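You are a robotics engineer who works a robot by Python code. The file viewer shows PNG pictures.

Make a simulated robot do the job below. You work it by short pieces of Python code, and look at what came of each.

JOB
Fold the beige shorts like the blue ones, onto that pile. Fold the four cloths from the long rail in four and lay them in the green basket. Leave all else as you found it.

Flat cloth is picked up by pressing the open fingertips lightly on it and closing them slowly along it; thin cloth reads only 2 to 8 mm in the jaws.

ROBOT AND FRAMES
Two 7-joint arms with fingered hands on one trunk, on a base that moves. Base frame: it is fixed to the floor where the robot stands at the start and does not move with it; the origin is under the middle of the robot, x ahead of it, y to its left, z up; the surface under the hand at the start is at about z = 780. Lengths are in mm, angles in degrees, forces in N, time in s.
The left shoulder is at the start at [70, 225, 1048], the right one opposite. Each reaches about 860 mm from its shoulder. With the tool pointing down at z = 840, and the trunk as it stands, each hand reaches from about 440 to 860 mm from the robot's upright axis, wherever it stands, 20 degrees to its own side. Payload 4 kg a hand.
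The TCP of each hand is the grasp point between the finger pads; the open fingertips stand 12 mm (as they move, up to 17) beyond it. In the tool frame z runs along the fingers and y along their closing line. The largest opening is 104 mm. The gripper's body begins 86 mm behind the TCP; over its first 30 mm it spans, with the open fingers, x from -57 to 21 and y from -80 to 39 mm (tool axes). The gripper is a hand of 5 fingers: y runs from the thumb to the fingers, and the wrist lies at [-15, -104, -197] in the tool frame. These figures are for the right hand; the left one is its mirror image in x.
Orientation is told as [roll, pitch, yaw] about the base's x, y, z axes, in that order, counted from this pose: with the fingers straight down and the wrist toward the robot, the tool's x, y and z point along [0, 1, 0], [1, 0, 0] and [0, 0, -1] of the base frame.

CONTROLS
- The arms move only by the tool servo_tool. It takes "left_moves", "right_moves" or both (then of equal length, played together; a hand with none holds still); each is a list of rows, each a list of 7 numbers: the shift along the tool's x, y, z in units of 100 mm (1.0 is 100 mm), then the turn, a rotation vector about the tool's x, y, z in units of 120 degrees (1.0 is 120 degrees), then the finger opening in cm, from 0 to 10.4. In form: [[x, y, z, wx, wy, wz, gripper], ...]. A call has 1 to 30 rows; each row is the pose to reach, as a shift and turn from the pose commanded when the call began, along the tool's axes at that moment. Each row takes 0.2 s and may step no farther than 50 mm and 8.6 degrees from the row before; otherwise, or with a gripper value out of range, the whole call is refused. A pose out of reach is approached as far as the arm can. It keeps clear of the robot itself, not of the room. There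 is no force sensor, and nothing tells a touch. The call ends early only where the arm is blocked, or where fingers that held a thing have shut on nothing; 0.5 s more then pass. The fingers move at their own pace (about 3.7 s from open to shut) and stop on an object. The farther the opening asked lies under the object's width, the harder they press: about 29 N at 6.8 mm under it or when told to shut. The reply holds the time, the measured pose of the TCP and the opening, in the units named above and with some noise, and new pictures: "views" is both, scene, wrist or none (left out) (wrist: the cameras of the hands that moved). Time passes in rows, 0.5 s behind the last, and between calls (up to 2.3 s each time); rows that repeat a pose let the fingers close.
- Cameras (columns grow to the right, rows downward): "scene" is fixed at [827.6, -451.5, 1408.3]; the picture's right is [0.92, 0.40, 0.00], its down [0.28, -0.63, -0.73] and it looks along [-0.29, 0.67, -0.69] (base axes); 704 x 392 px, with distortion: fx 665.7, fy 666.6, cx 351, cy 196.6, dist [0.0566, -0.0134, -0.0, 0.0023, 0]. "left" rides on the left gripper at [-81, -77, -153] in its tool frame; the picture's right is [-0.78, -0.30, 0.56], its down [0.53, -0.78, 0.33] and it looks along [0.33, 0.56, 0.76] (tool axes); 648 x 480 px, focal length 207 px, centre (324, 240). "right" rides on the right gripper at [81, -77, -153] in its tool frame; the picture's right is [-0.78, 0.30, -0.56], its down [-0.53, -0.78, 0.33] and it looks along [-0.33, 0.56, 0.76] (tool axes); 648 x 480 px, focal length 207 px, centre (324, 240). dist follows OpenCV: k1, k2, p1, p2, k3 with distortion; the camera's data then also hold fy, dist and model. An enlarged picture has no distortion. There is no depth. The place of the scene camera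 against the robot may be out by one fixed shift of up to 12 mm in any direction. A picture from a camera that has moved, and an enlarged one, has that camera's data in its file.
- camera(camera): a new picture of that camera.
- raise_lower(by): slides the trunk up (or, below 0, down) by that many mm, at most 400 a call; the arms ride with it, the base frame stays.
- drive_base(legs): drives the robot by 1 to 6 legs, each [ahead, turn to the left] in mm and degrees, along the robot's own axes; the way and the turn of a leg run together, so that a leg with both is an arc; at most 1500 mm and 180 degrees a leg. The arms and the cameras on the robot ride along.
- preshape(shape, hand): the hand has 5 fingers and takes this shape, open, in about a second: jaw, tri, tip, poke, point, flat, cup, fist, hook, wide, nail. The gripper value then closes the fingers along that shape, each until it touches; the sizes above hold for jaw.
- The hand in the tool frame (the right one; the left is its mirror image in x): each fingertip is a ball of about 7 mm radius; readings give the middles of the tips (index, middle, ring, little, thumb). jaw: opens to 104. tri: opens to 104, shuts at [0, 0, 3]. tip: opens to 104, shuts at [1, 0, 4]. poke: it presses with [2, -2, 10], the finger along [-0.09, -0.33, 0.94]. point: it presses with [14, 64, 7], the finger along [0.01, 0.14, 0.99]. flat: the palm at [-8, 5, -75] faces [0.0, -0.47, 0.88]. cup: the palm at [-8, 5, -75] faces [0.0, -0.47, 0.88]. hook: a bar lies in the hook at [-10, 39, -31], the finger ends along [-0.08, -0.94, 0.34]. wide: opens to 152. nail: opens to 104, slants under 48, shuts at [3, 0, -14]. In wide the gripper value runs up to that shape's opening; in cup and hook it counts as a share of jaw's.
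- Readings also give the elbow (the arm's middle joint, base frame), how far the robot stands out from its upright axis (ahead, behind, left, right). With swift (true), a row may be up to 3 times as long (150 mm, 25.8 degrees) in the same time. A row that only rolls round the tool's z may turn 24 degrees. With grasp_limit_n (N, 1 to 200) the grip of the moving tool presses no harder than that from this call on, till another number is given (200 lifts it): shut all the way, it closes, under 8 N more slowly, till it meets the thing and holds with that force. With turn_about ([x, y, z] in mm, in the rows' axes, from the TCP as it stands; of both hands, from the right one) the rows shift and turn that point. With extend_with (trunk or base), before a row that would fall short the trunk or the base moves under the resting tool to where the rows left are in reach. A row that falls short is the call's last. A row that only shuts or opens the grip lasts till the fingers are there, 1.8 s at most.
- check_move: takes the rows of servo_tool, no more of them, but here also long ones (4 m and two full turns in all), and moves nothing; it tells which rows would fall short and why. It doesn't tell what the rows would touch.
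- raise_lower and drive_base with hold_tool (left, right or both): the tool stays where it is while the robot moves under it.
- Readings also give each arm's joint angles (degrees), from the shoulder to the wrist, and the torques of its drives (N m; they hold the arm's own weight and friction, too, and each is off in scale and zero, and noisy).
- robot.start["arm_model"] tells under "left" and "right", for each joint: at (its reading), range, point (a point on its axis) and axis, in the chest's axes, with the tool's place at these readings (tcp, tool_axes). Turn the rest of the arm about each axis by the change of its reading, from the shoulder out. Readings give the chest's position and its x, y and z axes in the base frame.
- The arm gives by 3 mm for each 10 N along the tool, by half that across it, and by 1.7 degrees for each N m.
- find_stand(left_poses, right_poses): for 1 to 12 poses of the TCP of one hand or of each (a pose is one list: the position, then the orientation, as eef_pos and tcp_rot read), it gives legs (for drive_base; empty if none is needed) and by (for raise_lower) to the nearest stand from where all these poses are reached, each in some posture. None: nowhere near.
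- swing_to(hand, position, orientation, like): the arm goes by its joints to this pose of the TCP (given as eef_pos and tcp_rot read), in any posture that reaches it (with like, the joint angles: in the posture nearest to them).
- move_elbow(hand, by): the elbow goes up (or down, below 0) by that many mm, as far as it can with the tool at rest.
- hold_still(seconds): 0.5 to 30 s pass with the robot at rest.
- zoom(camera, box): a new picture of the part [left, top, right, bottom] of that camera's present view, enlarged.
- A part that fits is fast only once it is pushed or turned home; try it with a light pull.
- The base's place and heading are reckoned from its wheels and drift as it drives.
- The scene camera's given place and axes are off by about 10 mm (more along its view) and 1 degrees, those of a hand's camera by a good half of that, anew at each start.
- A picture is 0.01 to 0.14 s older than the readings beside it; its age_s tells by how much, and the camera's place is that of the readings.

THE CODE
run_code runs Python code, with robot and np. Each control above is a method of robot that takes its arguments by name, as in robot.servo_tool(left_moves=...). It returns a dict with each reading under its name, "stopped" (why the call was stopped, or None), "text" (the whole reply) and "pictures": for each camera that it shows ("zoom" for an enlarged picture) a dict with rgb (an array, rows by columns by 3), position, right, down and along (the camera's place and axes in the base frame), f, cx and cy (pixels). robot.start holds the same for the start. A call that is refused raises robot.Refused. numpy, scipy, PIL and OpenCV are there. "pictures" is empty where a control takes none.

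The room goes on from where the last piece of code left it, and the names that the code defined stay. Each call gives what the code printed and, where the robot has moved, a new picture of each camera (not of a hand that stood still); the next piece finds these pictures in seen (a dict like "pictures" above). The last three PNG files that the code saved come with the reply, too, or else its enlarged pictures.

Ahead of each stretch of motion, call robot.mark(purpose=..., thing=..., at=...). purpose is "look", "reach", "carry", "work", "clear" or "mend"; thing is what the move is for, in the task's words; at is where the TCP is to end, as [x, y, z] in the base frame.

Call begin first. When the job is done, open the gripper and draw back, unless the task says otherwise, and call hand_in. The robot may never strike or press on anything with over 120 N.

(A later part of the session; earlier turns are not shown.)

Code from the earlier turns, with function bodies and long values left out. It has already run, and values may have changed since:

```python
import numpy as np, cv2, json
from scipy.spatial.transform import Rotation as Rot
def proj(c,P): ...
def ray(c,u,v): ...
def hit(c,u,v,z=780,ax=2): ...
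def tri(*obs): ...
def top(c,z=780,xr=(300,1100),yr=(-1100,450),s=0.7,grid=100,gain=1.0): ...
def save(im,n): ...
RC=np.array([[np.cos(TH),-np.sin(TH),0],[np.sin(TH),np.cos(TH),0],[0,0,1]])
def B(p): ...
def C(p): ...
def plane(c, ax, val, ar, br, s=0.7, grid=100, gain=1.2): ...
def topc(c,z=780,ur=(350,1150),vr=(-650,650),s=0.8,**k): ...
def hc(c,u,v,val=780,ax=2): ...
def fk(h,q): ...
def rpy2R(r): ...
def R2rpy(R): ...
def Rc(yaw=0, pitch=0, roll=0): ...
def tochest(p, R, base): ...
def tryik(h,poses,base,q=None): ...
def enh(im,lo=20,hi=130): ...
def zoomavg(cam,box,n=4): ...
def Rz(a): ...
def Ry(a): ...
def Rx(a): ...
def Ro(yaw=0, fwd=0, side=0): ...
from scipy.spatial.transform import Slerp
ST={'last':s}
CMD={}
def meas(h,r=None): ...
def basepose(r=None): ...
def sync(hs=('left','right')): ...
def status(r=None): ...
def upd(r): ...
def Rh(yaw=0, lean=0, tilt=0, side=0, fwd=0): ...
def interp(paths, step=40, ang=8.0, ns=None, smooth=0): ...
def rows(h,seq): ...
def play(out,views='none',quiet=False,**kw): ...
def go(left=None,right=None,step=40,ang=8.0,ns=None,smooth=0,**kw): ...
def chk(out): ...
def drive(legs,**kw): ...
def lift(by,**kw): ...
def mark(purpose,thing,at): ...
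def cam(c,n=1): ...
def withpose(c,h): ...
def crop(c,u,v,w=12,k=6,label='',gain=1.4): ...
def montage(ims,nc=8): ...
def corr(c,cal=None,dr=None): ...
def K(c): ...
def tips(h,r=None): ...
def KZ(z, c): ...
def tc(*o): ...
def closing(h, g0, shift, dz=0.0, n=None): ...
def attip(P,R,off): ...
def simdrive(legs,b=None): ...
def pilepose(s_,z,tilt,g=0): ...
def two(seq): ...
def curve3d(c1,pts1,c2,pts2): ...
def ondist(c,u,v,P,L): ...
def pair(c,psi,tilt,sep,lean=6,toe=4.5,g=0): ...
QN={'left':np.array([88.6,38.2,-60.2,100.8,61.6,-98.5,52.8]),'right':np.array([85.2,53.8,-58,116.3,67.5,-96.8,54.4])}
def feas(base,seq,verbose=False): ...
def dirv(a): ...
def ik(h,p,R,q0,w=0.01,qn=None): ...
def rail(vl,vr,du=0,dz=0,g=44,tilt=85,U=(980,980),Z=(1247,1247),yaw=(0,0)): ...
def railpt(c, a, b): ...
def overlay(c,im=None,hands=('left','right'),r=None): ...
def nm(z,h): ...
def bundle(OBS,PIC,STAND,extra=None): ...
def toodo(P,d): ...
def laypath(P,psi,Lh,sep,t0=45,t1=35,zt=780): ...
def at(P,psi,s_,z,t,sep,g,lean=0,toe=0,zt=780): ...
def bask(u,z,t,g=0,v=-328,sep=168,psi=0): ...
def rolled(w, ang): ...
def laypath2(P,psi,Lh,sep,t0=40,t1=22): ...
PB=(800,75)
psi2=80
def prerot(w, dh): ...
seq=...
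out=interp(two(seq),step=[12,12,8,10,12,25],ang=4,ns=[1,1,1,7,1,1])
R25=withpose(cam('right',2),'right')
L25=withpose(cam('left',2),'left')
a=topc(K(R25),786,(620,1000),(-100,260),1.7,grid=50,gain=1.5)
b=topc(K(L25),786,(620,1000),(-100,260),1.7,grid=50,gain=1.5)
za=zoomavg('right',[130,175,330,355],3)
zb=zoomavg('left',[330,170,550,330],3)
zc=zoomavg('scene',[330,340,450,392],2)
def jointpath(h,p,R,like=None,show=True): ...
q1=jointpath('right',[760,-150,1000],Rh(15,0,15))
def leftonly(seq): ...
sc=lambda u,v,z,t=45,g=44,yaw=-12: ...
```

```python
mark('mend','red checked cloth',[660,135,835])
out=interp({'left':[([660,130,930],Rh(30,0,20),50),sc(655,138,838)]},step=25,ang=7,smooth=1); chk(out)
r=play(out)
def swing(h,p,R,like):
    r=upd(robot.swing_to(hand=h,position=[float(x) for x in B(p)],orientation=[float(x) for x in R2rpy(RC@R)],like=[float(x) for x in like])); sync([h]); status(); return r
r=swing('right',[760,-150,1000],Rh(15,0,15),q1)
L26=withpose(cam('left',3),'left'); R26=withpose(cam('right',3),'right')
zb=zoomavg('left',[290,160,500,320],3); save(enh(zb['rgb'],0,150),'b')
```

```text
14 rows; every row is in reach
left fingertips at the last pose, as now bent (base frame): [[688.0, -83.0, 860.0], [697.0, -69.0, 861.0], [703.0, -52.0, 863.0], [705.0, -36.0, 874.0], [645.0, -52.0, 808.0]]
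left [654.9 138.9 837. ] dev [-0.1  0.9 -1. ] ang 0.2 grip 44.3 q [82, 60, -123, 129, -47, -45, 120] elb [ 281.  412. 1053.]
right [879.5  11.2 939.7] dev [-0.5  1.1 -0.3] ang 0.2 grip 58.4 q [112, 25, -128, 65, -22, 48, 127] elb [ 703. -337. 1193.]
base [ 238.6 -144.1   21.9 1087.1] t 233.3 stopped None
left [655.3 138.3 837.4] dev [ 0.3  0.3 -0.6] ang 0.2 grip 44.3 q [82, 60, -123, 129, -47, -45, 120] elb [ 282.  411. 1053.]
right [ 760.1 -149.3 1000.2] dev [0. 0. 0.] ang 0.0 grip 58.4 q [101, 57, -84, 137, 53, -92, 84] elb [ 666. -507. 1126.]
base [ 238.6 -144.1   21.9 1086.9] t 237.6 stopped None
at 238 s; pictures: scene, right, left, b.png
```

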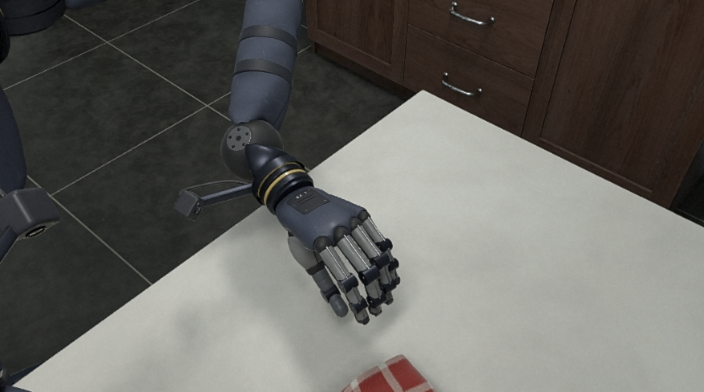

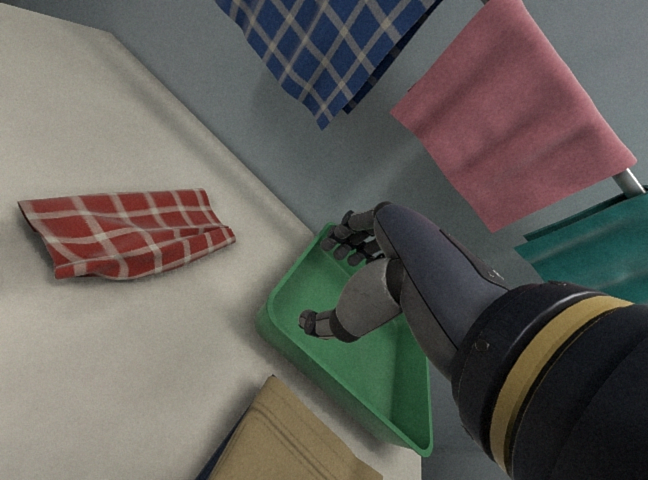

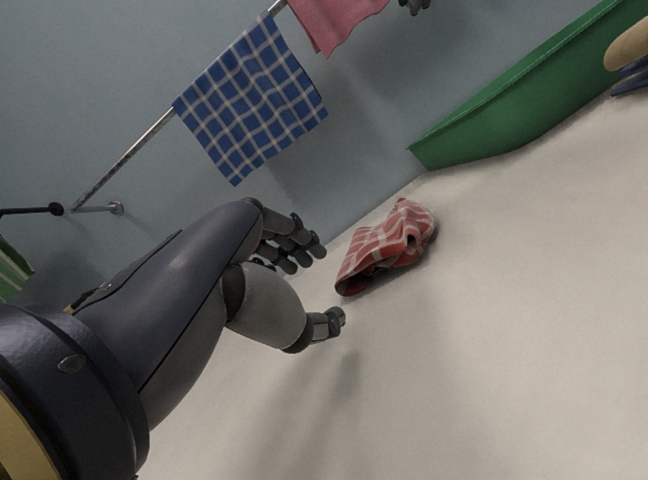

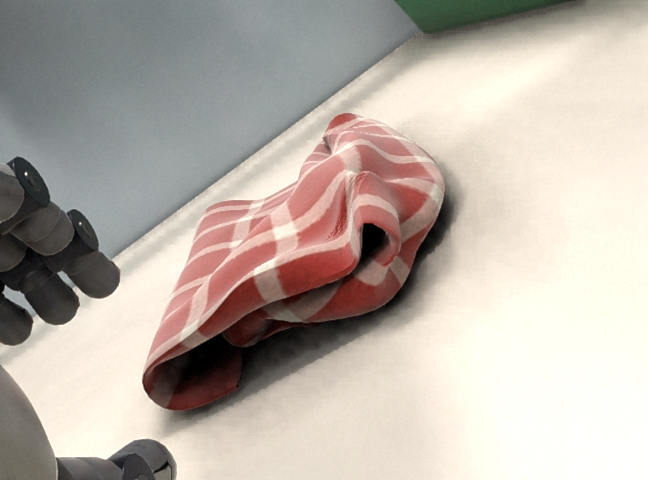

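```python
ZB=KZ(zb,L26); za=zoomavg('right',[0,180,140,290],3); ZA=KZ(za,R26); save(enh(za['rgb'],0,150),'a')
S26=K(withpose(cam('scene',2),None)); zc=zoomavg('scene',[330,340,450,392],2); ZC=corr(nm(zc,'scene'))
print('stripe54',tc((ZB,268,280),(ZC,145,335)),'stripe90',tc((ZB,192,345),(ZC,308,228)))
print('C1 on table',hc(ZB,240,387,783),'arch foot',hc(ZB,180,409,782),'low flap',hc(ZB,240,345,783),hc(ZB,310,324,783),hc(ZB,380,310,783))
```

```text
stripe54 ([702.0, 84.0, 812.0], [1.1, 1.1]) stripe90 ([707.0, 121.0, 806.0], [0.8, 0.8])
C1 on table [706.1 116.8 783. ] arch foot [722.1 143.4 782. ] low flap [737.8 109.4 783. ] [716.2  81.8 783. ] [694.2  60.9 783. ]
at 238 s; pictures: a.png
```

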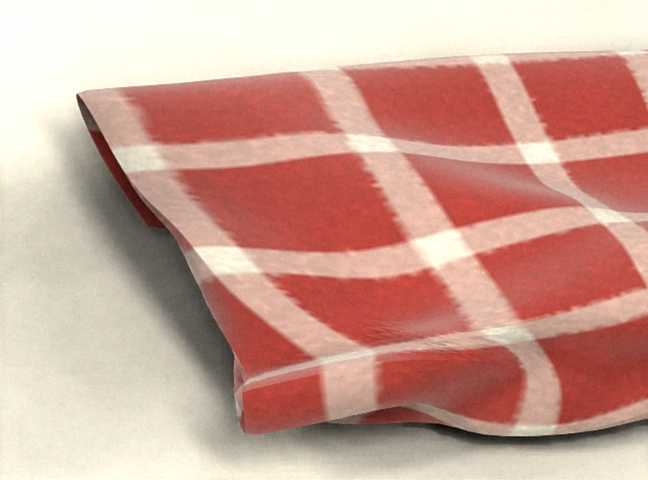

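```python
RSc=Rz(-10)@Ry(-50)@Rh(0,0)
def thumbat(P,g,R=RSc): return (attip(P,R,[0,-(g/2+7.5),2.6]),R,g)
mark('mend','red checked cloth',thumbat([729,124,795],4)[0])
out=interp({'left':[thumbat([685,132,796],40),thumbat([729,124,794],40)]},step=[14,9],ang=4); chk(out)
r=play(out,quiet=True); print(tips('left').round(1).tolist())
zb=zoomavg('left',[270,200,420,340],2); za=zoomavg('right',[0,170,140,290],2)
save(np.hstack([enh(zb['rgb'],0,150),enh(za['rgb'],0,150)]),'b')
```

```text
9 rows; every row is in reach
left fingertips at the last pose, as now bent (base frame): [[763.0, -122.0, 836.0], [771.0, -107.0, 836.0], [778.0, -91.0, 838.0], [777.0, -74.0, 848.0], [732.0, -99.0, 791.0]]
[[763.6, 112.2, 834.3], [767.6, 129.7, 834.0], [768.6, 145.7, 837.1], [762.2, 162.3, 846.6], [729.5, 124.4, 793.9]]
at 240 s; pictures: scene, left, b.png
```

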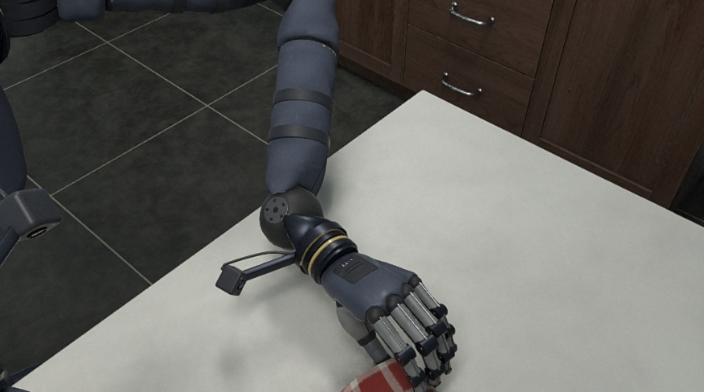

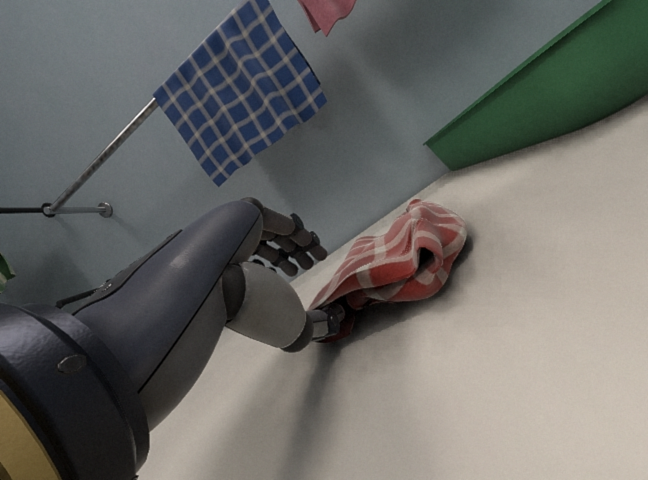

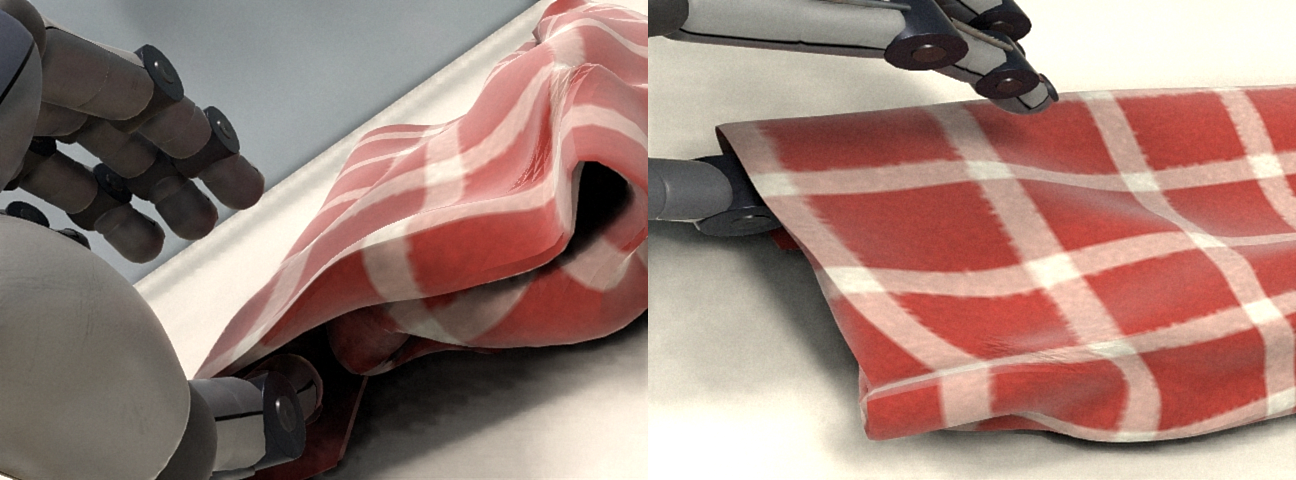

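```python
mark('mend','red checked cloth',[700,215,1115])
p4=thumbat([729,124,797],4)
seq=[p4,(None,None,0),(None,None,0),([722,135,860],Rz(-10)@Ry(-45)@Rh(0,0),0),([705,190,1020],Rz(-5)@Ry(-30)@Rh(0,0),0),([700,215,1118],Rz(0)@Ry(-22)@Rh(0,0),0)]
out=interp({'left':seq},step=[10,10,10,12,20,20],ang=4,ns=[8,1,2,1,1,1]); chk(out)
r=play(out,grasp_limit_n=16); print(tips('left').round(1).tolist())
R27=withpose(cam('right',1),'right'); save(enh(R27['rgb'],0,160),'a')
```

```text
31 rows; every row is in reach
left fingertips at the last pose, as now bent (base frame): [[756.0, -18.0, 1124.0], [761.0, -2.0, 1124.0], [766.0, 14.0, 1127.0], [768.0, 30.0, 1140.0], [709.0, 3.0, 1104.0]]
left [ 699.9  214.9 1117.8] dev [-0.1 -0.1 -0.2] ang 0.2 grip 3.7 q [143, 53, -122, 115, 81, -43, 49] elb [ 255.  374. 1249.]
right [ 760.  -149.4 1000.1] dev [-0.1 -0.  -0.1] ang 0.1 grip 58.4 q [101, 57, -84, 137, 53, -92, 84] elb [ 666. -507. 1126.]
base [ 238.6 -144.1   21.9 1087.2] t 247.3 stopped None
[[710.3, 207.9, 1117.4], [708.3, 226.6, 1117.7], [702.4, 242.1, 1118.2], [699.8, 258.3, 1131.8], [696.5, 213.5, 1115.5]]
at 247 s; pictures: scene, left, a.png
```

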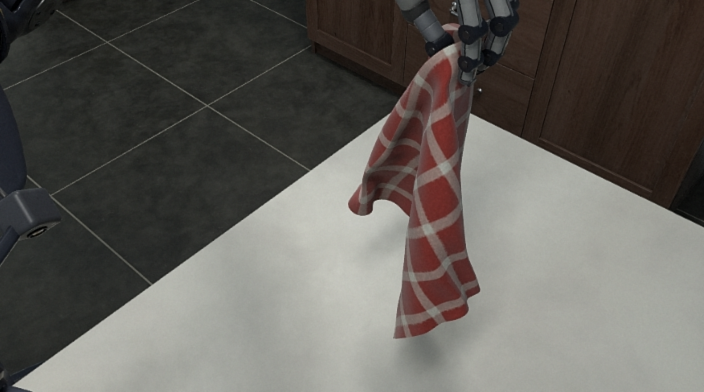

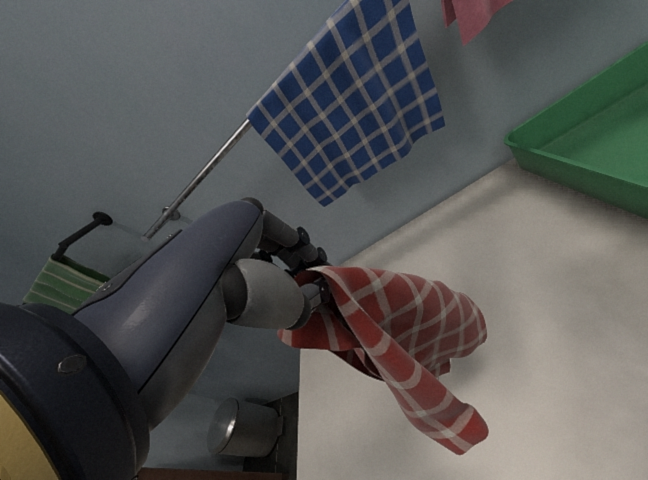

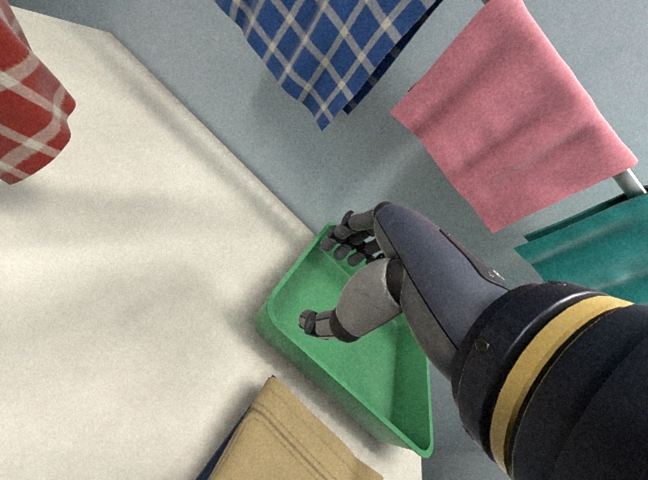

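```python
L27=withpose(cam('left',1),'left'); zc=zoomavg('scene',[300,20,520,350],1); zd=zoomavg('scene',[325,140,445,230],1); zb=zoomavg('left',[330,300,510,470],1)
save(enh(zc['rgb'],0,200),'a'); save(enh(zd['rgb'],0,200),'b'); save(enh(zb['rgb'],0,150),'c')
ZD=corr(nm(zd,'scene')); ZB=KZ(zb,L27); print(zd['rgb'].shape)
```

```text
(390, 704, 3)
at 250 s; pictures: a.png, b.png, c.png
```

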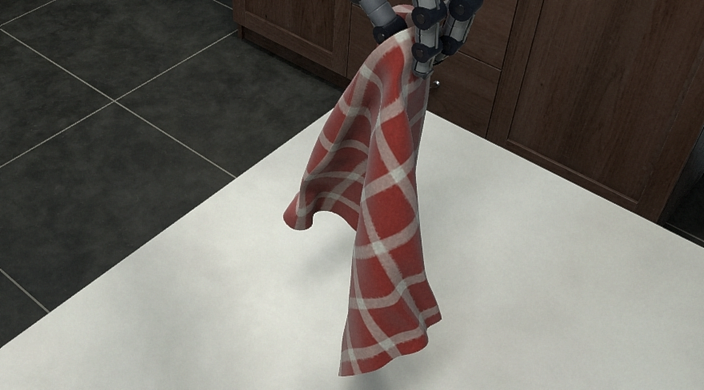

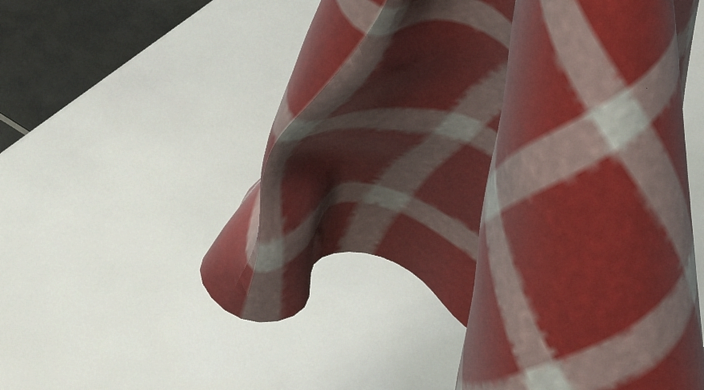

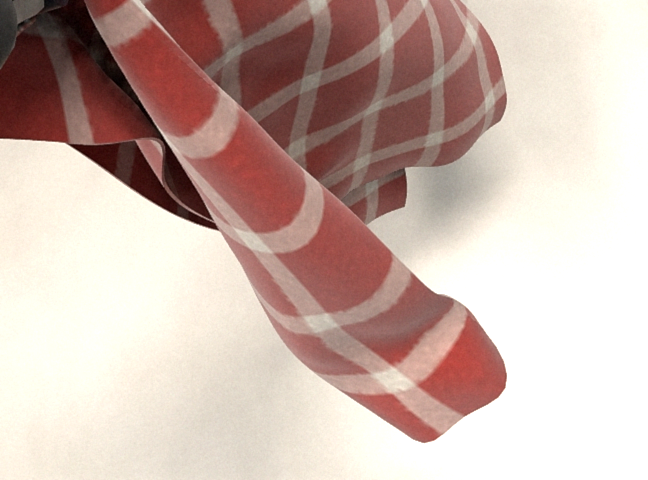

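```python
ZC=corr(nm(zc,'scene'))
print('end',tc((ZD,256,298),(ZB,470,400)),'last stripe',tc((ZD,262,235),(ZB,405,362)),'2nd',tc((ZD,285,135),(ZB,345,305)))
print('bottom corner',tc((ZC,341,376),(K(L27),486,340)))
for z in (880,900,920,940): print(z,hc(ZD,256,298,z),hc(ZB,470,400,z))
```

```text
end ([613.0, 198.0, 913.0], [1.2, 1.2]) last stripe ([618.0, 202.0, 939.0], [7.4, 7.4]) 2nd ([627.0, 201.0, 979.0], [9.4, 9.4])
bottom corner ([714.0, 133.0, 848.0], [0.8, 0.8])
880 [591.5 222.2 880. ] [617.4 205.9 880. ]
900 [604.1 207.1 900. ] [615.2 201.8 900. ]
920 [616.6 192.  920. ] [613.  197.7 920. ]
940 [629.1 176.9 940. ] [610.7 193.6 940. ]
at 250 s; pictures: none, as the robot has not moved
```

```python
def Rdir(az,dip,yaz=None):
    # right hand, index side up: z along azimuth az dipped by dip, y level and to the right
    z=np.array([np.cos(np.radians(az))*np.cos(np.radians(dip)),np.sin(np.radians(az))*np.cos(np.radians(dip)),-np.sin(np.radians(dip))])
    y=dirv(az-90); return np.stack([np.cross(y,z),y,z],1)
RG=Rdir(55,32); C2=np.array([737,212,925.])
wl=([780,290,1122],Rz(50)@Ry(-18)@Rh(0,0),0); wr=(C2-RG[:,2]*75,RG,64)
pe=pair([760,150,1090],10,25,212,0,0)
print(feas(basepose(),[(wl,wr),(wl,(C2+RG[:,2]*15,RG,0)),pe],True))
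out=interp({'left':[wl],'right':[wr]},step=22,ang=5); chk(out)
```

```text
left [ 780  290 1122] e 0 [119.  31. -98.  87.  59. -90.  80.] elb [ 401.  331. 1224.]
left [ 780  290 1122] e 0 [ 122.   31. -104.   87.   63.  -87.   81.] elb [ 395.  325. 1240.]
left [ 742.  254. 1090.] e 0 [ 119.   53. -101.  110.   61.  -54.   59.] elb [ 299.  396. 1187.]
right [701. 160. 965.] e 0 [  42.  -13.  -57.  105.  -32. -107.  120.] elb [ 558. -160.  859.]
right [744. 222. 917.] e 0 [ 60.  -9. -72.  84. -10. -99. 145.] elb [ 622. -155.  931.]
right [ 778.   46. 1090.] e 0 [ 124.   18. -102.  106.   59.  -90.  100.] elb [ 666. -302. 1263.]
(0, 8)
15 rows; every row is in reach
left fingertips at the last pose, as now bent (base frame): [[843.0, 43.0, 1120.0], [831.0, 58.0, 1121.0], [820.0, 68.0, 1121.0], [809.0, 80.0, 1134.0], [829.0, 41.0, 1119.0]]
right fingertips at the last pose, as now bent (base frame): [[743.0, -83.0, 968.0], [736.0, -88.0, 953.0], [726.0, -96.0, 941.0], [714.0, -109.0, 935.0], [694.0, -26.0, 963.0]]
at 250 s; pictures: scene
```

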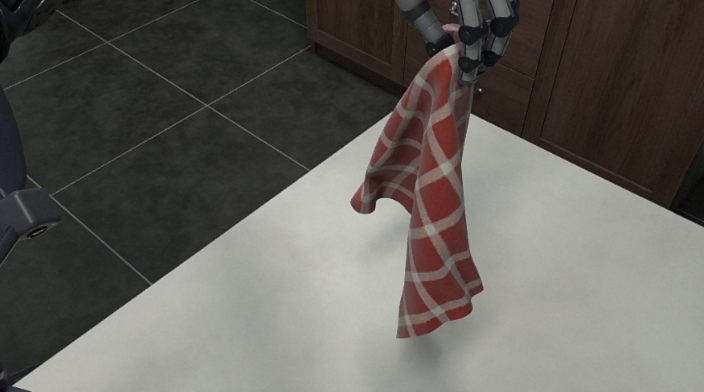

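```python
for az,dip,zl,lv in [(72,32,1185,290),(80,32,1185,260),(72,40,1185,290)]:
    RG=Rdir(az,dip); wl=([790,lv,zl],Rz(55)@Ry(-18)@Rh(0,0),0); C2=np.array([790,lv,zl])+Rz(55)@[-85,-16,-195]; wr=(C2-RG[:,2]*70,RG,64)
    print(az,dip,feas(basepose(),[(wl,wr),(None,(C2+RG[:,2]*15,RG,0))],True))
```

```text
left [ 790  290 1185] e 0 [ 127.   24. -104.   74.   68.  -90.   76.] elb [ 409.  290. 1270.]
right [ 736.  155. 1027.] e 0 [ 82.  12. -76. 110.  21. -94. 146.] elb [ 707. -254. 1044.]
right [758. 223. 982.] e 0 [ 77.   3. -78.  93.  14. -85. 144.] elb [ 686. -205. 1015.]
72 32 (0, 21)
left [ 790  260 1185] e 0 [ 130.   20. -107.   75.   71.  -90.   80.] elb [ 412.  273. 1285.]
right [ 744.  123. 1027.] e 0 [ 70.  19. -63. 116.  20. -88. 129.] elb [ 700. -297.  985.]
right [757. 194. 982.] e 0 [ 68.  10. -68. 102.  13. -80. 131.] elb [ 686. -247.  971.]
80 32 (0, 25)
left [ 790  290 1185] e 0 [ 127.   24. -104.   74.   68.  -90.   76.] elb [ 409.  290. 1270.]
right [ 738.  160. 1035.] e 0 [ 93.  11. -82. 105.  36. -93. 146.] elb [ 707. -245. 1110.]
right [758. 222. 980.] e 0 [ 86.   2. -84.  90.  28. -86. 144.] elb [ 690. -197. 1066.]
72 40 (0, 22)
at 250 s; pictures: none, as the robot has not moved
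```

```python
RG=Rdir(75,38); wl=([790,280,1185],Rz(55)@Ry(-18)@Rh(0,0),0); C2=np.array([790,280,1185])+Rz(55)@[-85,-16,-195]; wr=(C2-RG[:,2]*80,RG,66)
out=interp({'left':[wl],'right':[wr]},step=20,ang=5); chk(out)
mark('mend','red checked cloth',C2)
r=play(out)
```

```text
15 rows; every row is in reach
left fingertips at the last pose, as now bent (base frame): [[850.0, 31.0, 1183.0], [837.0, 45.0, 1184.0], [824.0, 54.0, 1184.0], [812.0, 66.0, 1197.0], [836.0, 28.0, 1182.0]]
right fingertips at the last pose, as now bent (base frame): [[780.0, -101.0, 1041.0], [775.0, -110.0, 1028.0], [767.0, -122.0, 1017.0], [760.0, -139.0, 1013.0], [715.0, -65.0, 1037.0]]
left [ 790.6  280.  1184. ] dev [ 0.6  0.  -1. ] ang 0.2 grip 3.6 q [140, 18, -126, 75, 84, -78, 81] elb [ 390.  250. 1322.]
right [ 737.5  140.  1039.1] dev [-0.6 -0.3 -0.2] ang 0.2 grip 63.5 q [89, 15, -78, 110, 33, -92, 143] elb [ 716. -271. 1087.]
base [ 238.6 -144.1   21.9 1087.2] t 253.7 stopped None
at 254 s; pictures: scene, right, left
```

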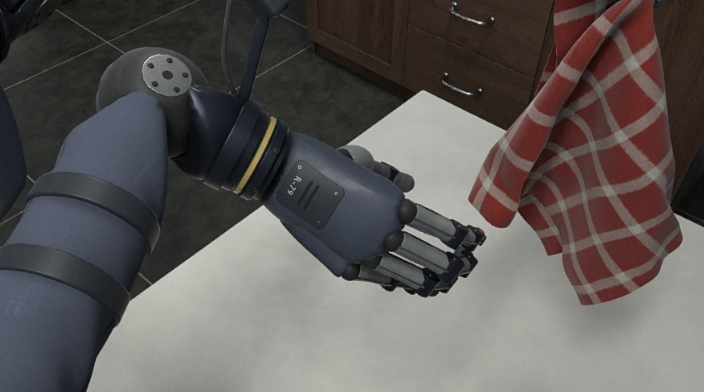

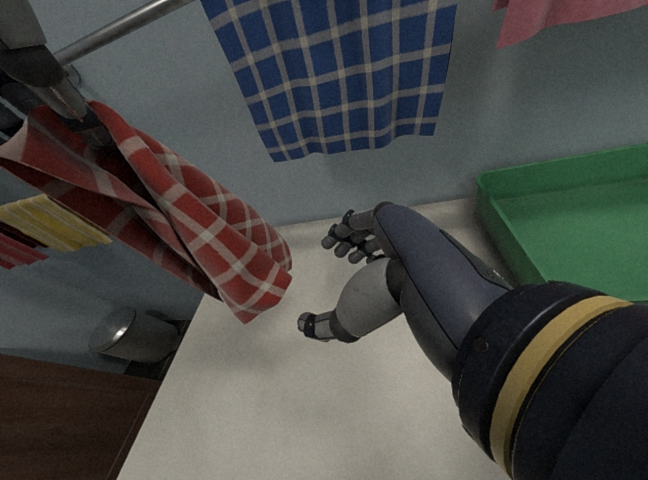

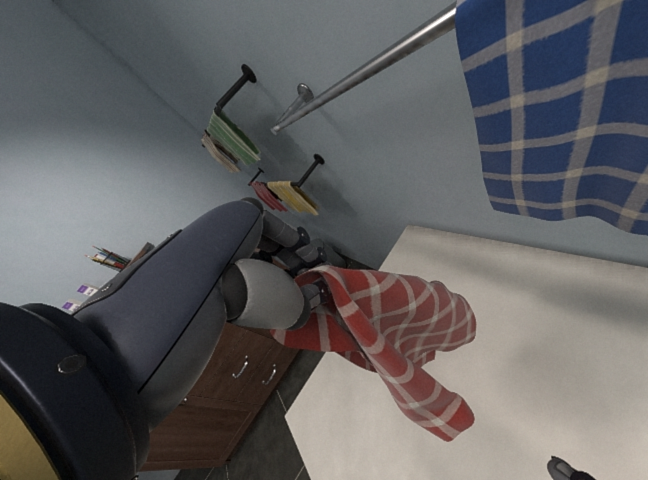

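```python
R28=withpose(cam('right',1),'right'); L28=withpose(cam('left',1),'left'); S28=K(withpose(cam('scene',1),None))
za=zoomavg('right',[170,200,330,340],1); zb=zoomavg('left',[370,330,500,460],1); zc=zoomavg('scene',[440,110,600,240],1)
ZA=KZ(za,R28); ZB=KZ(zb,L28); ZC=corr(nm(zc,'scene'))
save(enh(za['rgb'],0,150),'a'); save(enh(zb['rgb'],0,170),'b'); save(enh(zc['rgb'],0,200),'c')
print(tc((K(R28),245,323),(K(L28),447,441),(S28,470,200)),tc((K(R28),290,275),(K(L28),474,420),(S28,505,227)))
```

```text
([722.0, 217.0, 995.0], [23.1, 16.0, 7.9]) ([768.0, 192.0, 1003.0], [1.4, 3.9, 3.5])
at 256 s; pictures: a.png, b.png, c.png
```

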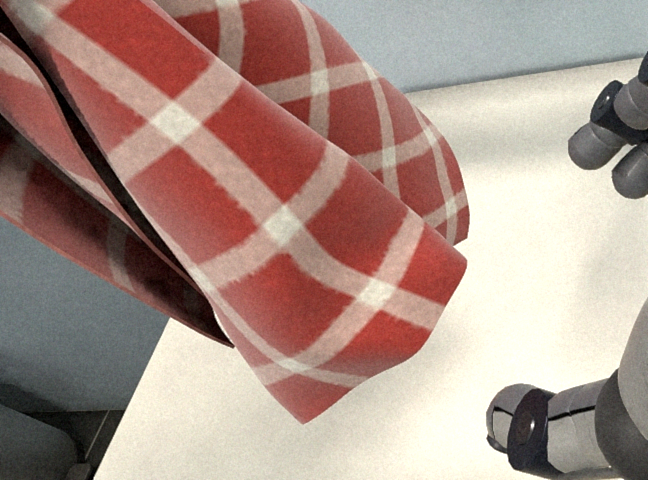

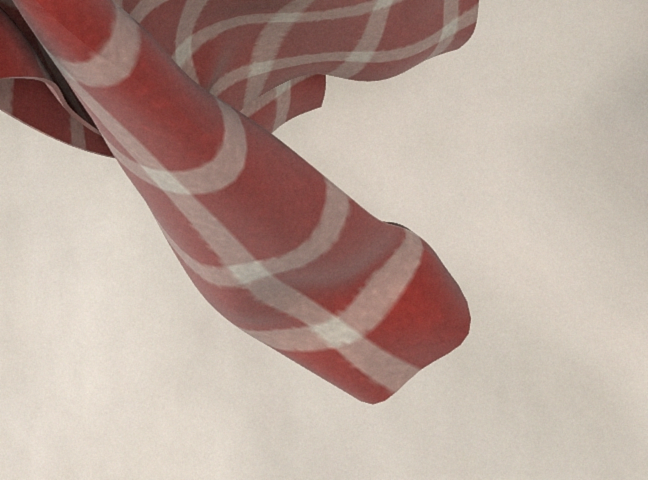

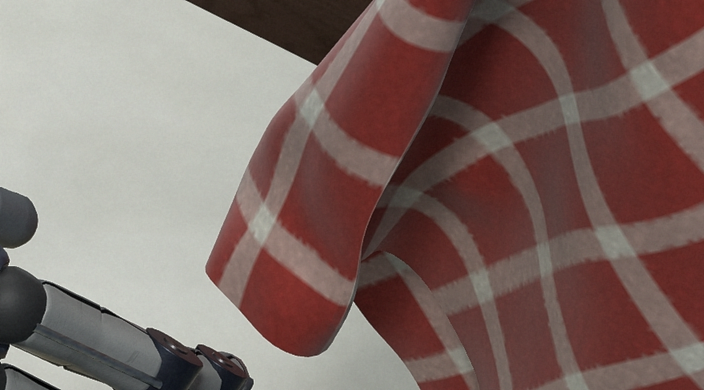

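```python
X1=tc((ZA,375,293),(ZB,335,331),(ZC,262,222)); X2=tc((ZA,283,229),(ZB,250,275),(ZC,312,104)); A1=tc((ZA,420,215),(ZB,415,232),(ZC,350,298)); A2=tc((ZA,340,150),(ZB,338,188),(ZC,392,172))
print(X1,X2,A1,A2,'hem at X',tc((ZA,437,318),(ZB,405,380),(ZC,232,294)))
print('Y1',tc((ZA,290,368),(ZB,250,335)))
print(meas('left')[0],meas('right')[0])
```

```text
([744.0, 209.0, 1024.0], [1.1, 1.3, 2.0]) ([746.0, 219.0, 1061.0], [0.4, 1.3, 1.3]) ([776.0, 204.0, 1019.0], [0.3, 1.5, 1.7]) ([775.0, 212.0, 1059.0], [0.2, 1.4, 1.3]) hem at X ([744.0, 197.0, 1004.0], [0.8, 0.6, 1.2])
Y1 ([725.0, 231.0, 1020.0], [4.7, 4.7])
[ 790.6  280.  1184. ] [ 737.5  140.  1039.1]
at 256 s; pictures: none, as the robot has not moved
```

```python
RG=Rdir(96,16); wl=([815,205,1185],Rz(-20)@Ry(-18)@Rh(0,0),0); A=np.array([738,200,1024.]); wr=(A-RG[:,2]*70,RG,48)
print(feas(basepose(),[(wl,wr),(None,(A+RG[:,2]*18,RG,0))],True))
out=interp({'left':[wl],'right':[wr]},step=20,ang=4); chk(out)
r=play(out)
r=upd(robot.hold_still(seconds=1.0))
R28=withpose(cam('right',1),'right'); L28=withpose(cam('left',1),'left'); S28=K(withpose(cam('scene',1),None))
za=zoomavg('right',[170,180,370,350],1); zb=zoomavg('left',[370,330,500,460],1); zc=zoomavg('scene',[380,90,560,240],1)
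ZA=KZ(za,R28); ZB=KZ(zb,L28); ZC=corr(nm(zc,'scene'))
save(enh(za['rgb'],0,150),'a'); save(enh(zb['rgb'],0,170),'b'); save(enh(zc['rgb'],0,200),'c')
```

```text
left [ 815  205 1185] e 0 [ 95.  26. -46.  70.  77. -79.  -1.] elb [ 450.  325. 1127.]
right [ 745.  133. 1043.] e 0 [ 48.  16. -42. 116.  22. -62. 107.] elb [ 648. -309.  884.]
right [ 736.  217. 1019.] e 0 [ 51.   6. -49. 102.  12. -57. 112.] elb [ 639. -246.  889.]
(0, 28)
19 rows; every row is in reach
left fingertips at the last pose, as now bent (base frame): [[843.0, -60.0, 1183.0], [853.0, -43.0, 1184.0], [858.0, -29.0, 1184.0], [866.0, -15.0, 1197.0], [836.0, -46.0, 1182.0]]
right fingertips at the last pose, as now bent (base frame): [[789.0, -99.0, 1048.0], [789.0, -103.0, 1031.0], [788.0, -112.0, 1016.0], [786.0, -127.0, 1006.0], [711.0, -86.0, 1042.0]]
left [ 816.   205.5 1183.9] dev [ 1.   0.5 -1.1] ang 0.1 grip 1.1 q [122, 34, -98, 70, 116, -53, -5] elb [ 384.  336. 1235.]
right [ 744.6  133.  1042.9] dev [-0.4 -0.  -0.4] ang 0.3 grip 48.1 q [75, 32, -74, 116, 20, -51, 142] elb [ 710. -371. 1016.]
base [ 238.6 -144.1   21.9 1087.3] t 260.5 stopped None
at 262 s; pictures: scene, right, left, a.png, b.png, c.png
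```

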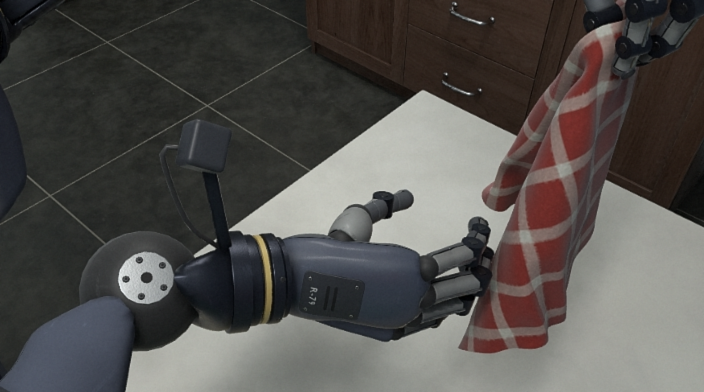

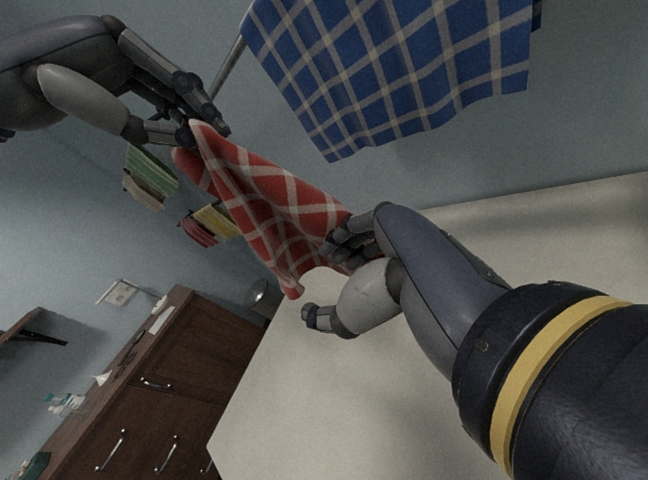

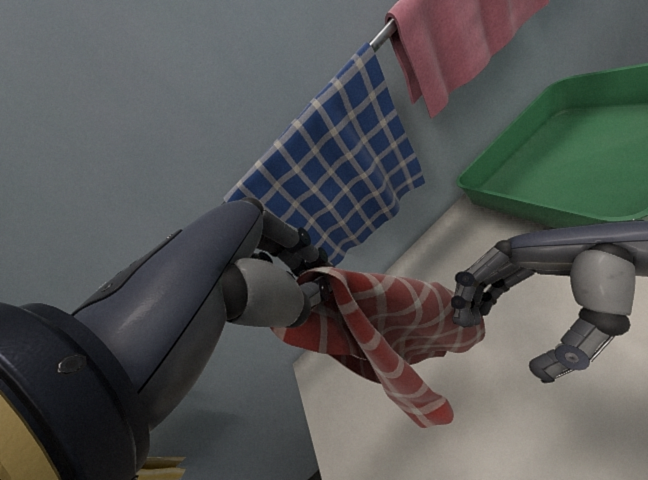

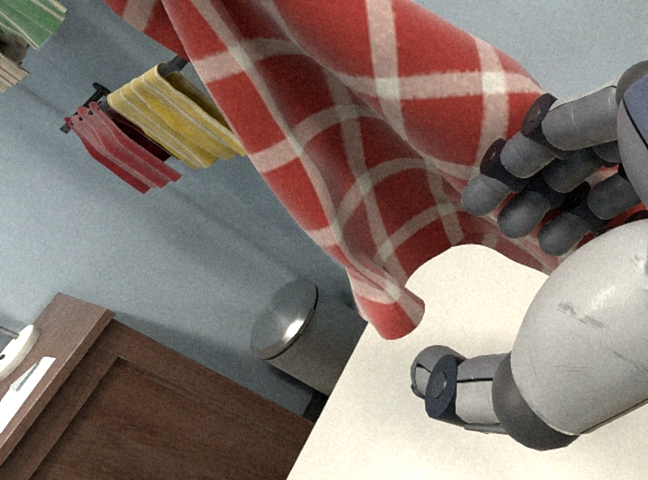

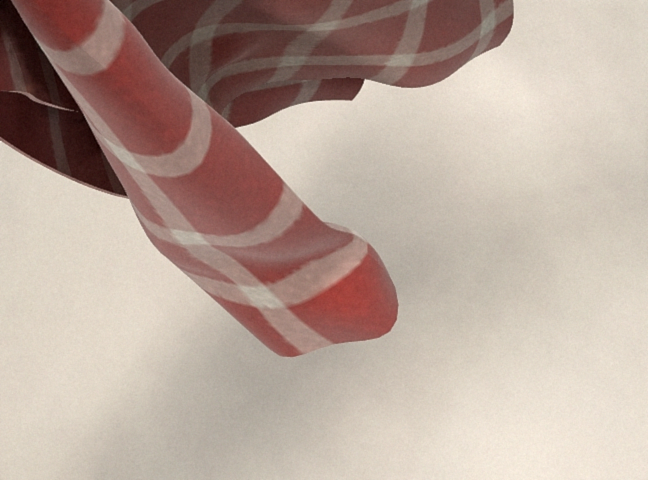

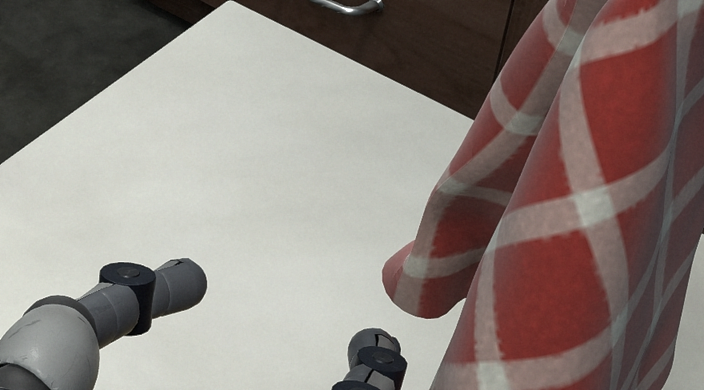

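```python
print('apex cross',tc((ZA,378,290),(ZC,418,266),(ZB,358,240)),'end',tc((ZA,402,328),(ZC,415,312),(ZB,390,320)),'2nd',tc((ZA,335,232),(ZC,447,185),(ZB,290,188)))
print('main flute',tc((ZA,495,85),(ZC,490,235)),tc((ZA,387,88),(ZC,570,52)))
print(tips('right').round(0).tolist())
```

```text
apex cross ([748.0, 210.0, 1019.0], [2.9, 3.1, 0.6]) end ([742.0, 224.0, 986.0], [4.9, 4.5, 4.7]) 2nd ([754.0, 209.0, 1056.0], [0.9, 2.1, 1.7])
main flute ([797.0, 136.0, 1089.0], [17.4, 17.4]) ([791.0, 181.0, 1109.0], [25.2, 25.2])
[[774.0, 141.0, 1048.0], [775.0, 136.0, 1031.0], [778.0, 129.0, 1016.0], [781.0, 114.0, 1006.0], [712.0, 133.0, 1042.0]]
at 262 s; pictures: none, as the robot has not moved
```

```python
RG=Rdir(92,14); T=np.array([747,227,1022.])
r=play(interp({'right':[(T-RG[:,2]*55,RG,36),(T,RG,36)]},step=[12,11],ang=3))
za=zoomavg('right',[230,200,400,350],1); zb=zoomavg('left',[370,310,520,460],1); zc=zoomavg('scene',[430,110,610,250],1)
save(enh(za['rgb'],0,130),'a'); save(enh(zb['rgb'],0,170),'b'); save(enh(zc['rgb'],0,200),'c')
```

```text
left [ 815.7  205.6 1184.1] dev [ 0.7  0.6 -0.9] ang 0.1 grip 1.1 q [122, 34, -98, 71, 116, -53, -5] elb [ 384.  336. 1235.]
right [ 746.2  226.7 1022. ] dev [-0.8 -0.3  0. ] ang 0.3 grip 35.5 q [72, 14, -75, 100, 8, -54, 147] elb [ 702. -273.  993.]
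base [ 238.6 -144.1   21.9 1087.7] t 265.8 stopped None
at 266 s; pictures: scene, right, a.png, b.png, c.png
```

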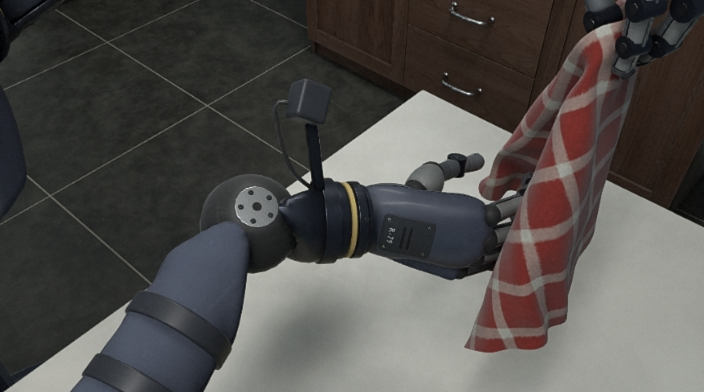

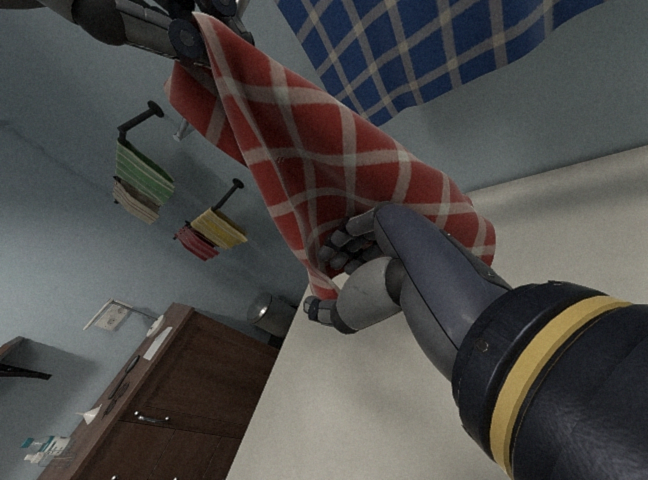

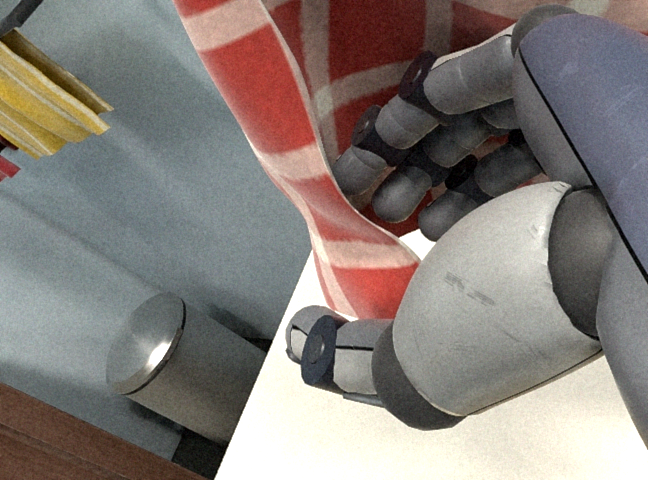

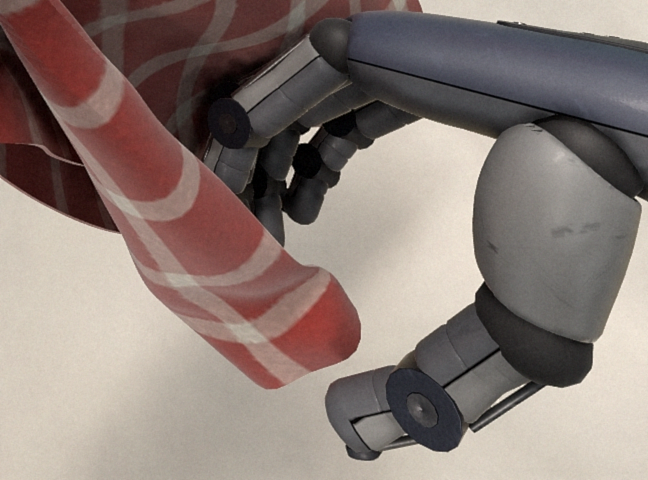

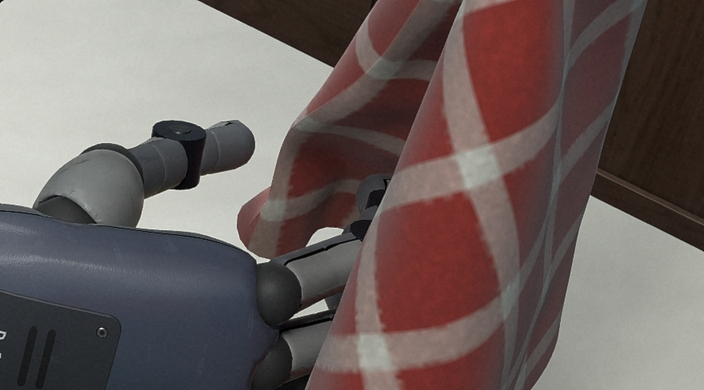

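```python
r=play(interp({'right':[(None,None,4),(None,None,0),(None,None,0)]},ns=[7,1,2]),quiet=True,grasp_limit_n=16); print(ST['last']['right_grip_width'],tips('right').round(0).tolist())
pe=pair([830,72,1065],-10,28,212,0,0); RLn=pe[0][1]
def mixR(A_,B_,t): return Slerp([0,1],Rot.from_matrix([A_,B_]))(t).as_matrix()
L0p,L0R=CMD['left'][0].copy(),CMD['left'][1].copy(); R0R=CMD['right'][1].copy(); RRn=Rz(-10)@Ry(-28)@Rh(0,-6)
seq=[]
for t,rel in [(0.3,(-75,-80,-158)),(0.65,(-60,-170,-95)),(1.0,None)]:
    pl=L0p+(pe[0][0]-L0p)*t; seq.append(((pl,mixR(L0R,RLn,t),0),(pe[1][0] if rel is None else pl+rel,mixR(R0R,RRn,t),0)))
print(feas(basepose(),seq,True))
out=interp(two(seq),step=18,ang=5,smooth=1); chk(out)
```

```text
9.1 [[757.0, 231.0, 1027.0], [756.0, 226.0, 1011.0], [754.0, 221.0, 996.0], [756.0, 205.0, 984.0], [743.0, 225.0, 1023.0]]
left [ 825.  196. 1149.] e 0 [ 90.  29. -49.  78.  74. -72.   5.] elb [ 441.  336. 1099.]
left [ 837.  186. 1107.] e 0 [ 83.  30. -50.  85.  66. -66.  12.] elb [ 434.  341. 1065.]
left [ 848.  176. 1065.] e 0 [ 77.  30. -51.  90.  55. -60.  20.] elb [ 429.  341. 1032.]
right [750. 116. 991.] e 0 [ 63.  19. -61. 116.  15. -86. 116.] elb [ 687. -304.  951.]
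right [ 777.   16. 1012.] e 0 [ 114.   26. -104.  118.   51.  -90.  131.] elb [ 694. -340. 1210.]
right [ 812.  -32. 1065.] e 0 [ 136.   10. -124.  104.   73.  -92.  115.] elb [ 621. -279. 1316.]
(0, 23)
21 rows; every row is in reach
left fingertips at the last pose, as now bent (base frame): [[868.0, -96.0, 1064.0], [874.0, -79.0, 1064.0], [876.0, -62.0, 1064.0], [880.0, -46.0, 1077.0], [860.0, -85.0, 1062.0]]
right fingertips at the last pose, as now bent (base frame): [[777.0, -274.0, 1067.0], [767.0, -288.0, 1069.0], [756.0, -300.0, 1071.0], [745.0, -311.0, 1084.0], [762.0, -273.0, 1063.0]]
at 271 s; pictures: scene, right
```

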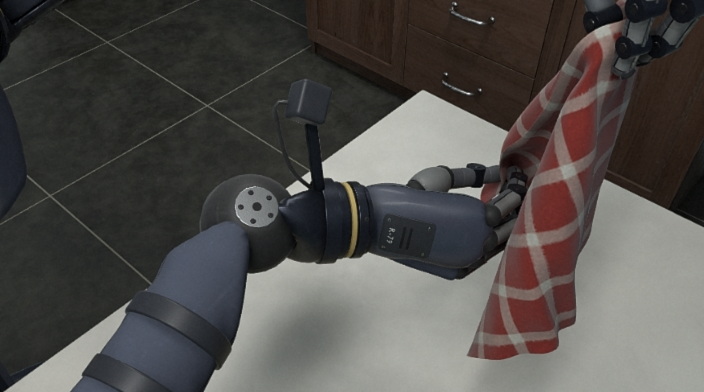

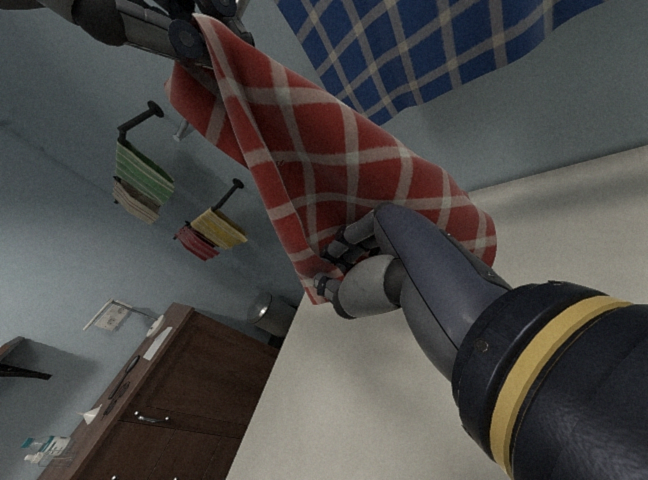

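```python
mark('mend','red checked cloth',pe[1][0])
r=play(out)
```

```text
left [ 848.6  176.1 1064.3] dev [ 0.2 -0.3 -0.7] ang 0.2 grip 1.1 q [119, 36, -114, 91, 75, -25, 43] elb [ 385.  346. 1215.]
right [ 811.6  -32.1 1064.7] dev [ 0.   0.3 -0.3] ang 0.1 grip 8.9 q [124, 16, -110, 104, 62, -106, 110] elb [ 669. -295. 1262.]
base [ 238.6 -144.1   21.9 1087.4] t 275.9 stopped None
at 276 s; pictures: scene, right, left
```

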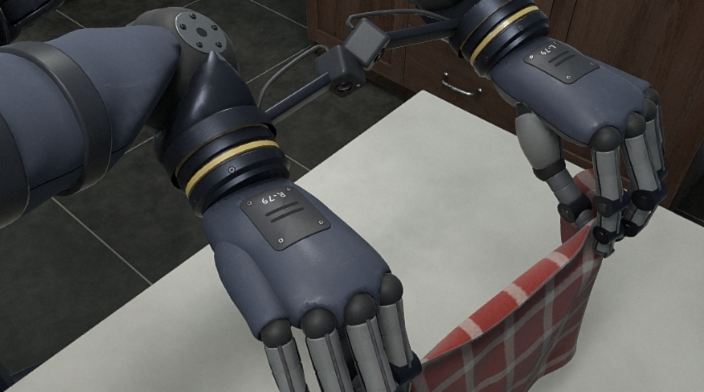

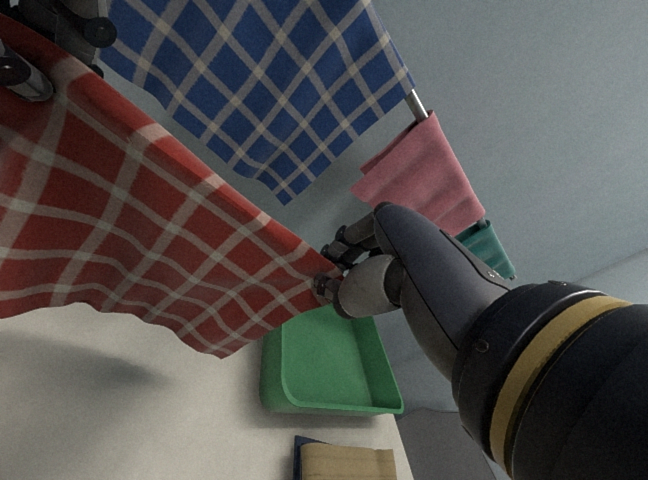

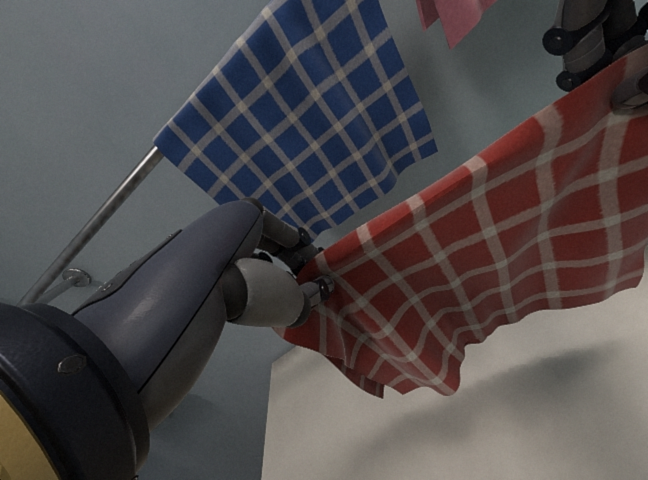

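```python
R29=withpose(cam('right',1),'right'); L29=withpose(cam('left',1),'left')
zb=zoomavg('left',[260,240,480,420],2); zc=zoomavg('scene',[480,150,680,392],1)
save(enh(zb['rgb'],0,140),'b'); save(enh(zc['rgb'],0,200),'c')
ZB=KZ(zb,L29); print(ondist(K(L29),383,397,meas('left')[0],205),ondist(K(L29),450,395,meas('left')[0],195),ondist(K(L29),283,335,meas('left')[0],50))
```

```text
([[694.0, 112.0, 1183.0], [846.0, 237.0, 869.0]], np.True_) ([[699.0, 119.0, 1176.0], [813.0, 162.0, 873.0]], np.True_) ([[818.0, 216.0, 1068.0], [818.0, 216.0, 1068.0]], np.False_)
at 278 s; pictures: b.png, c.png
```

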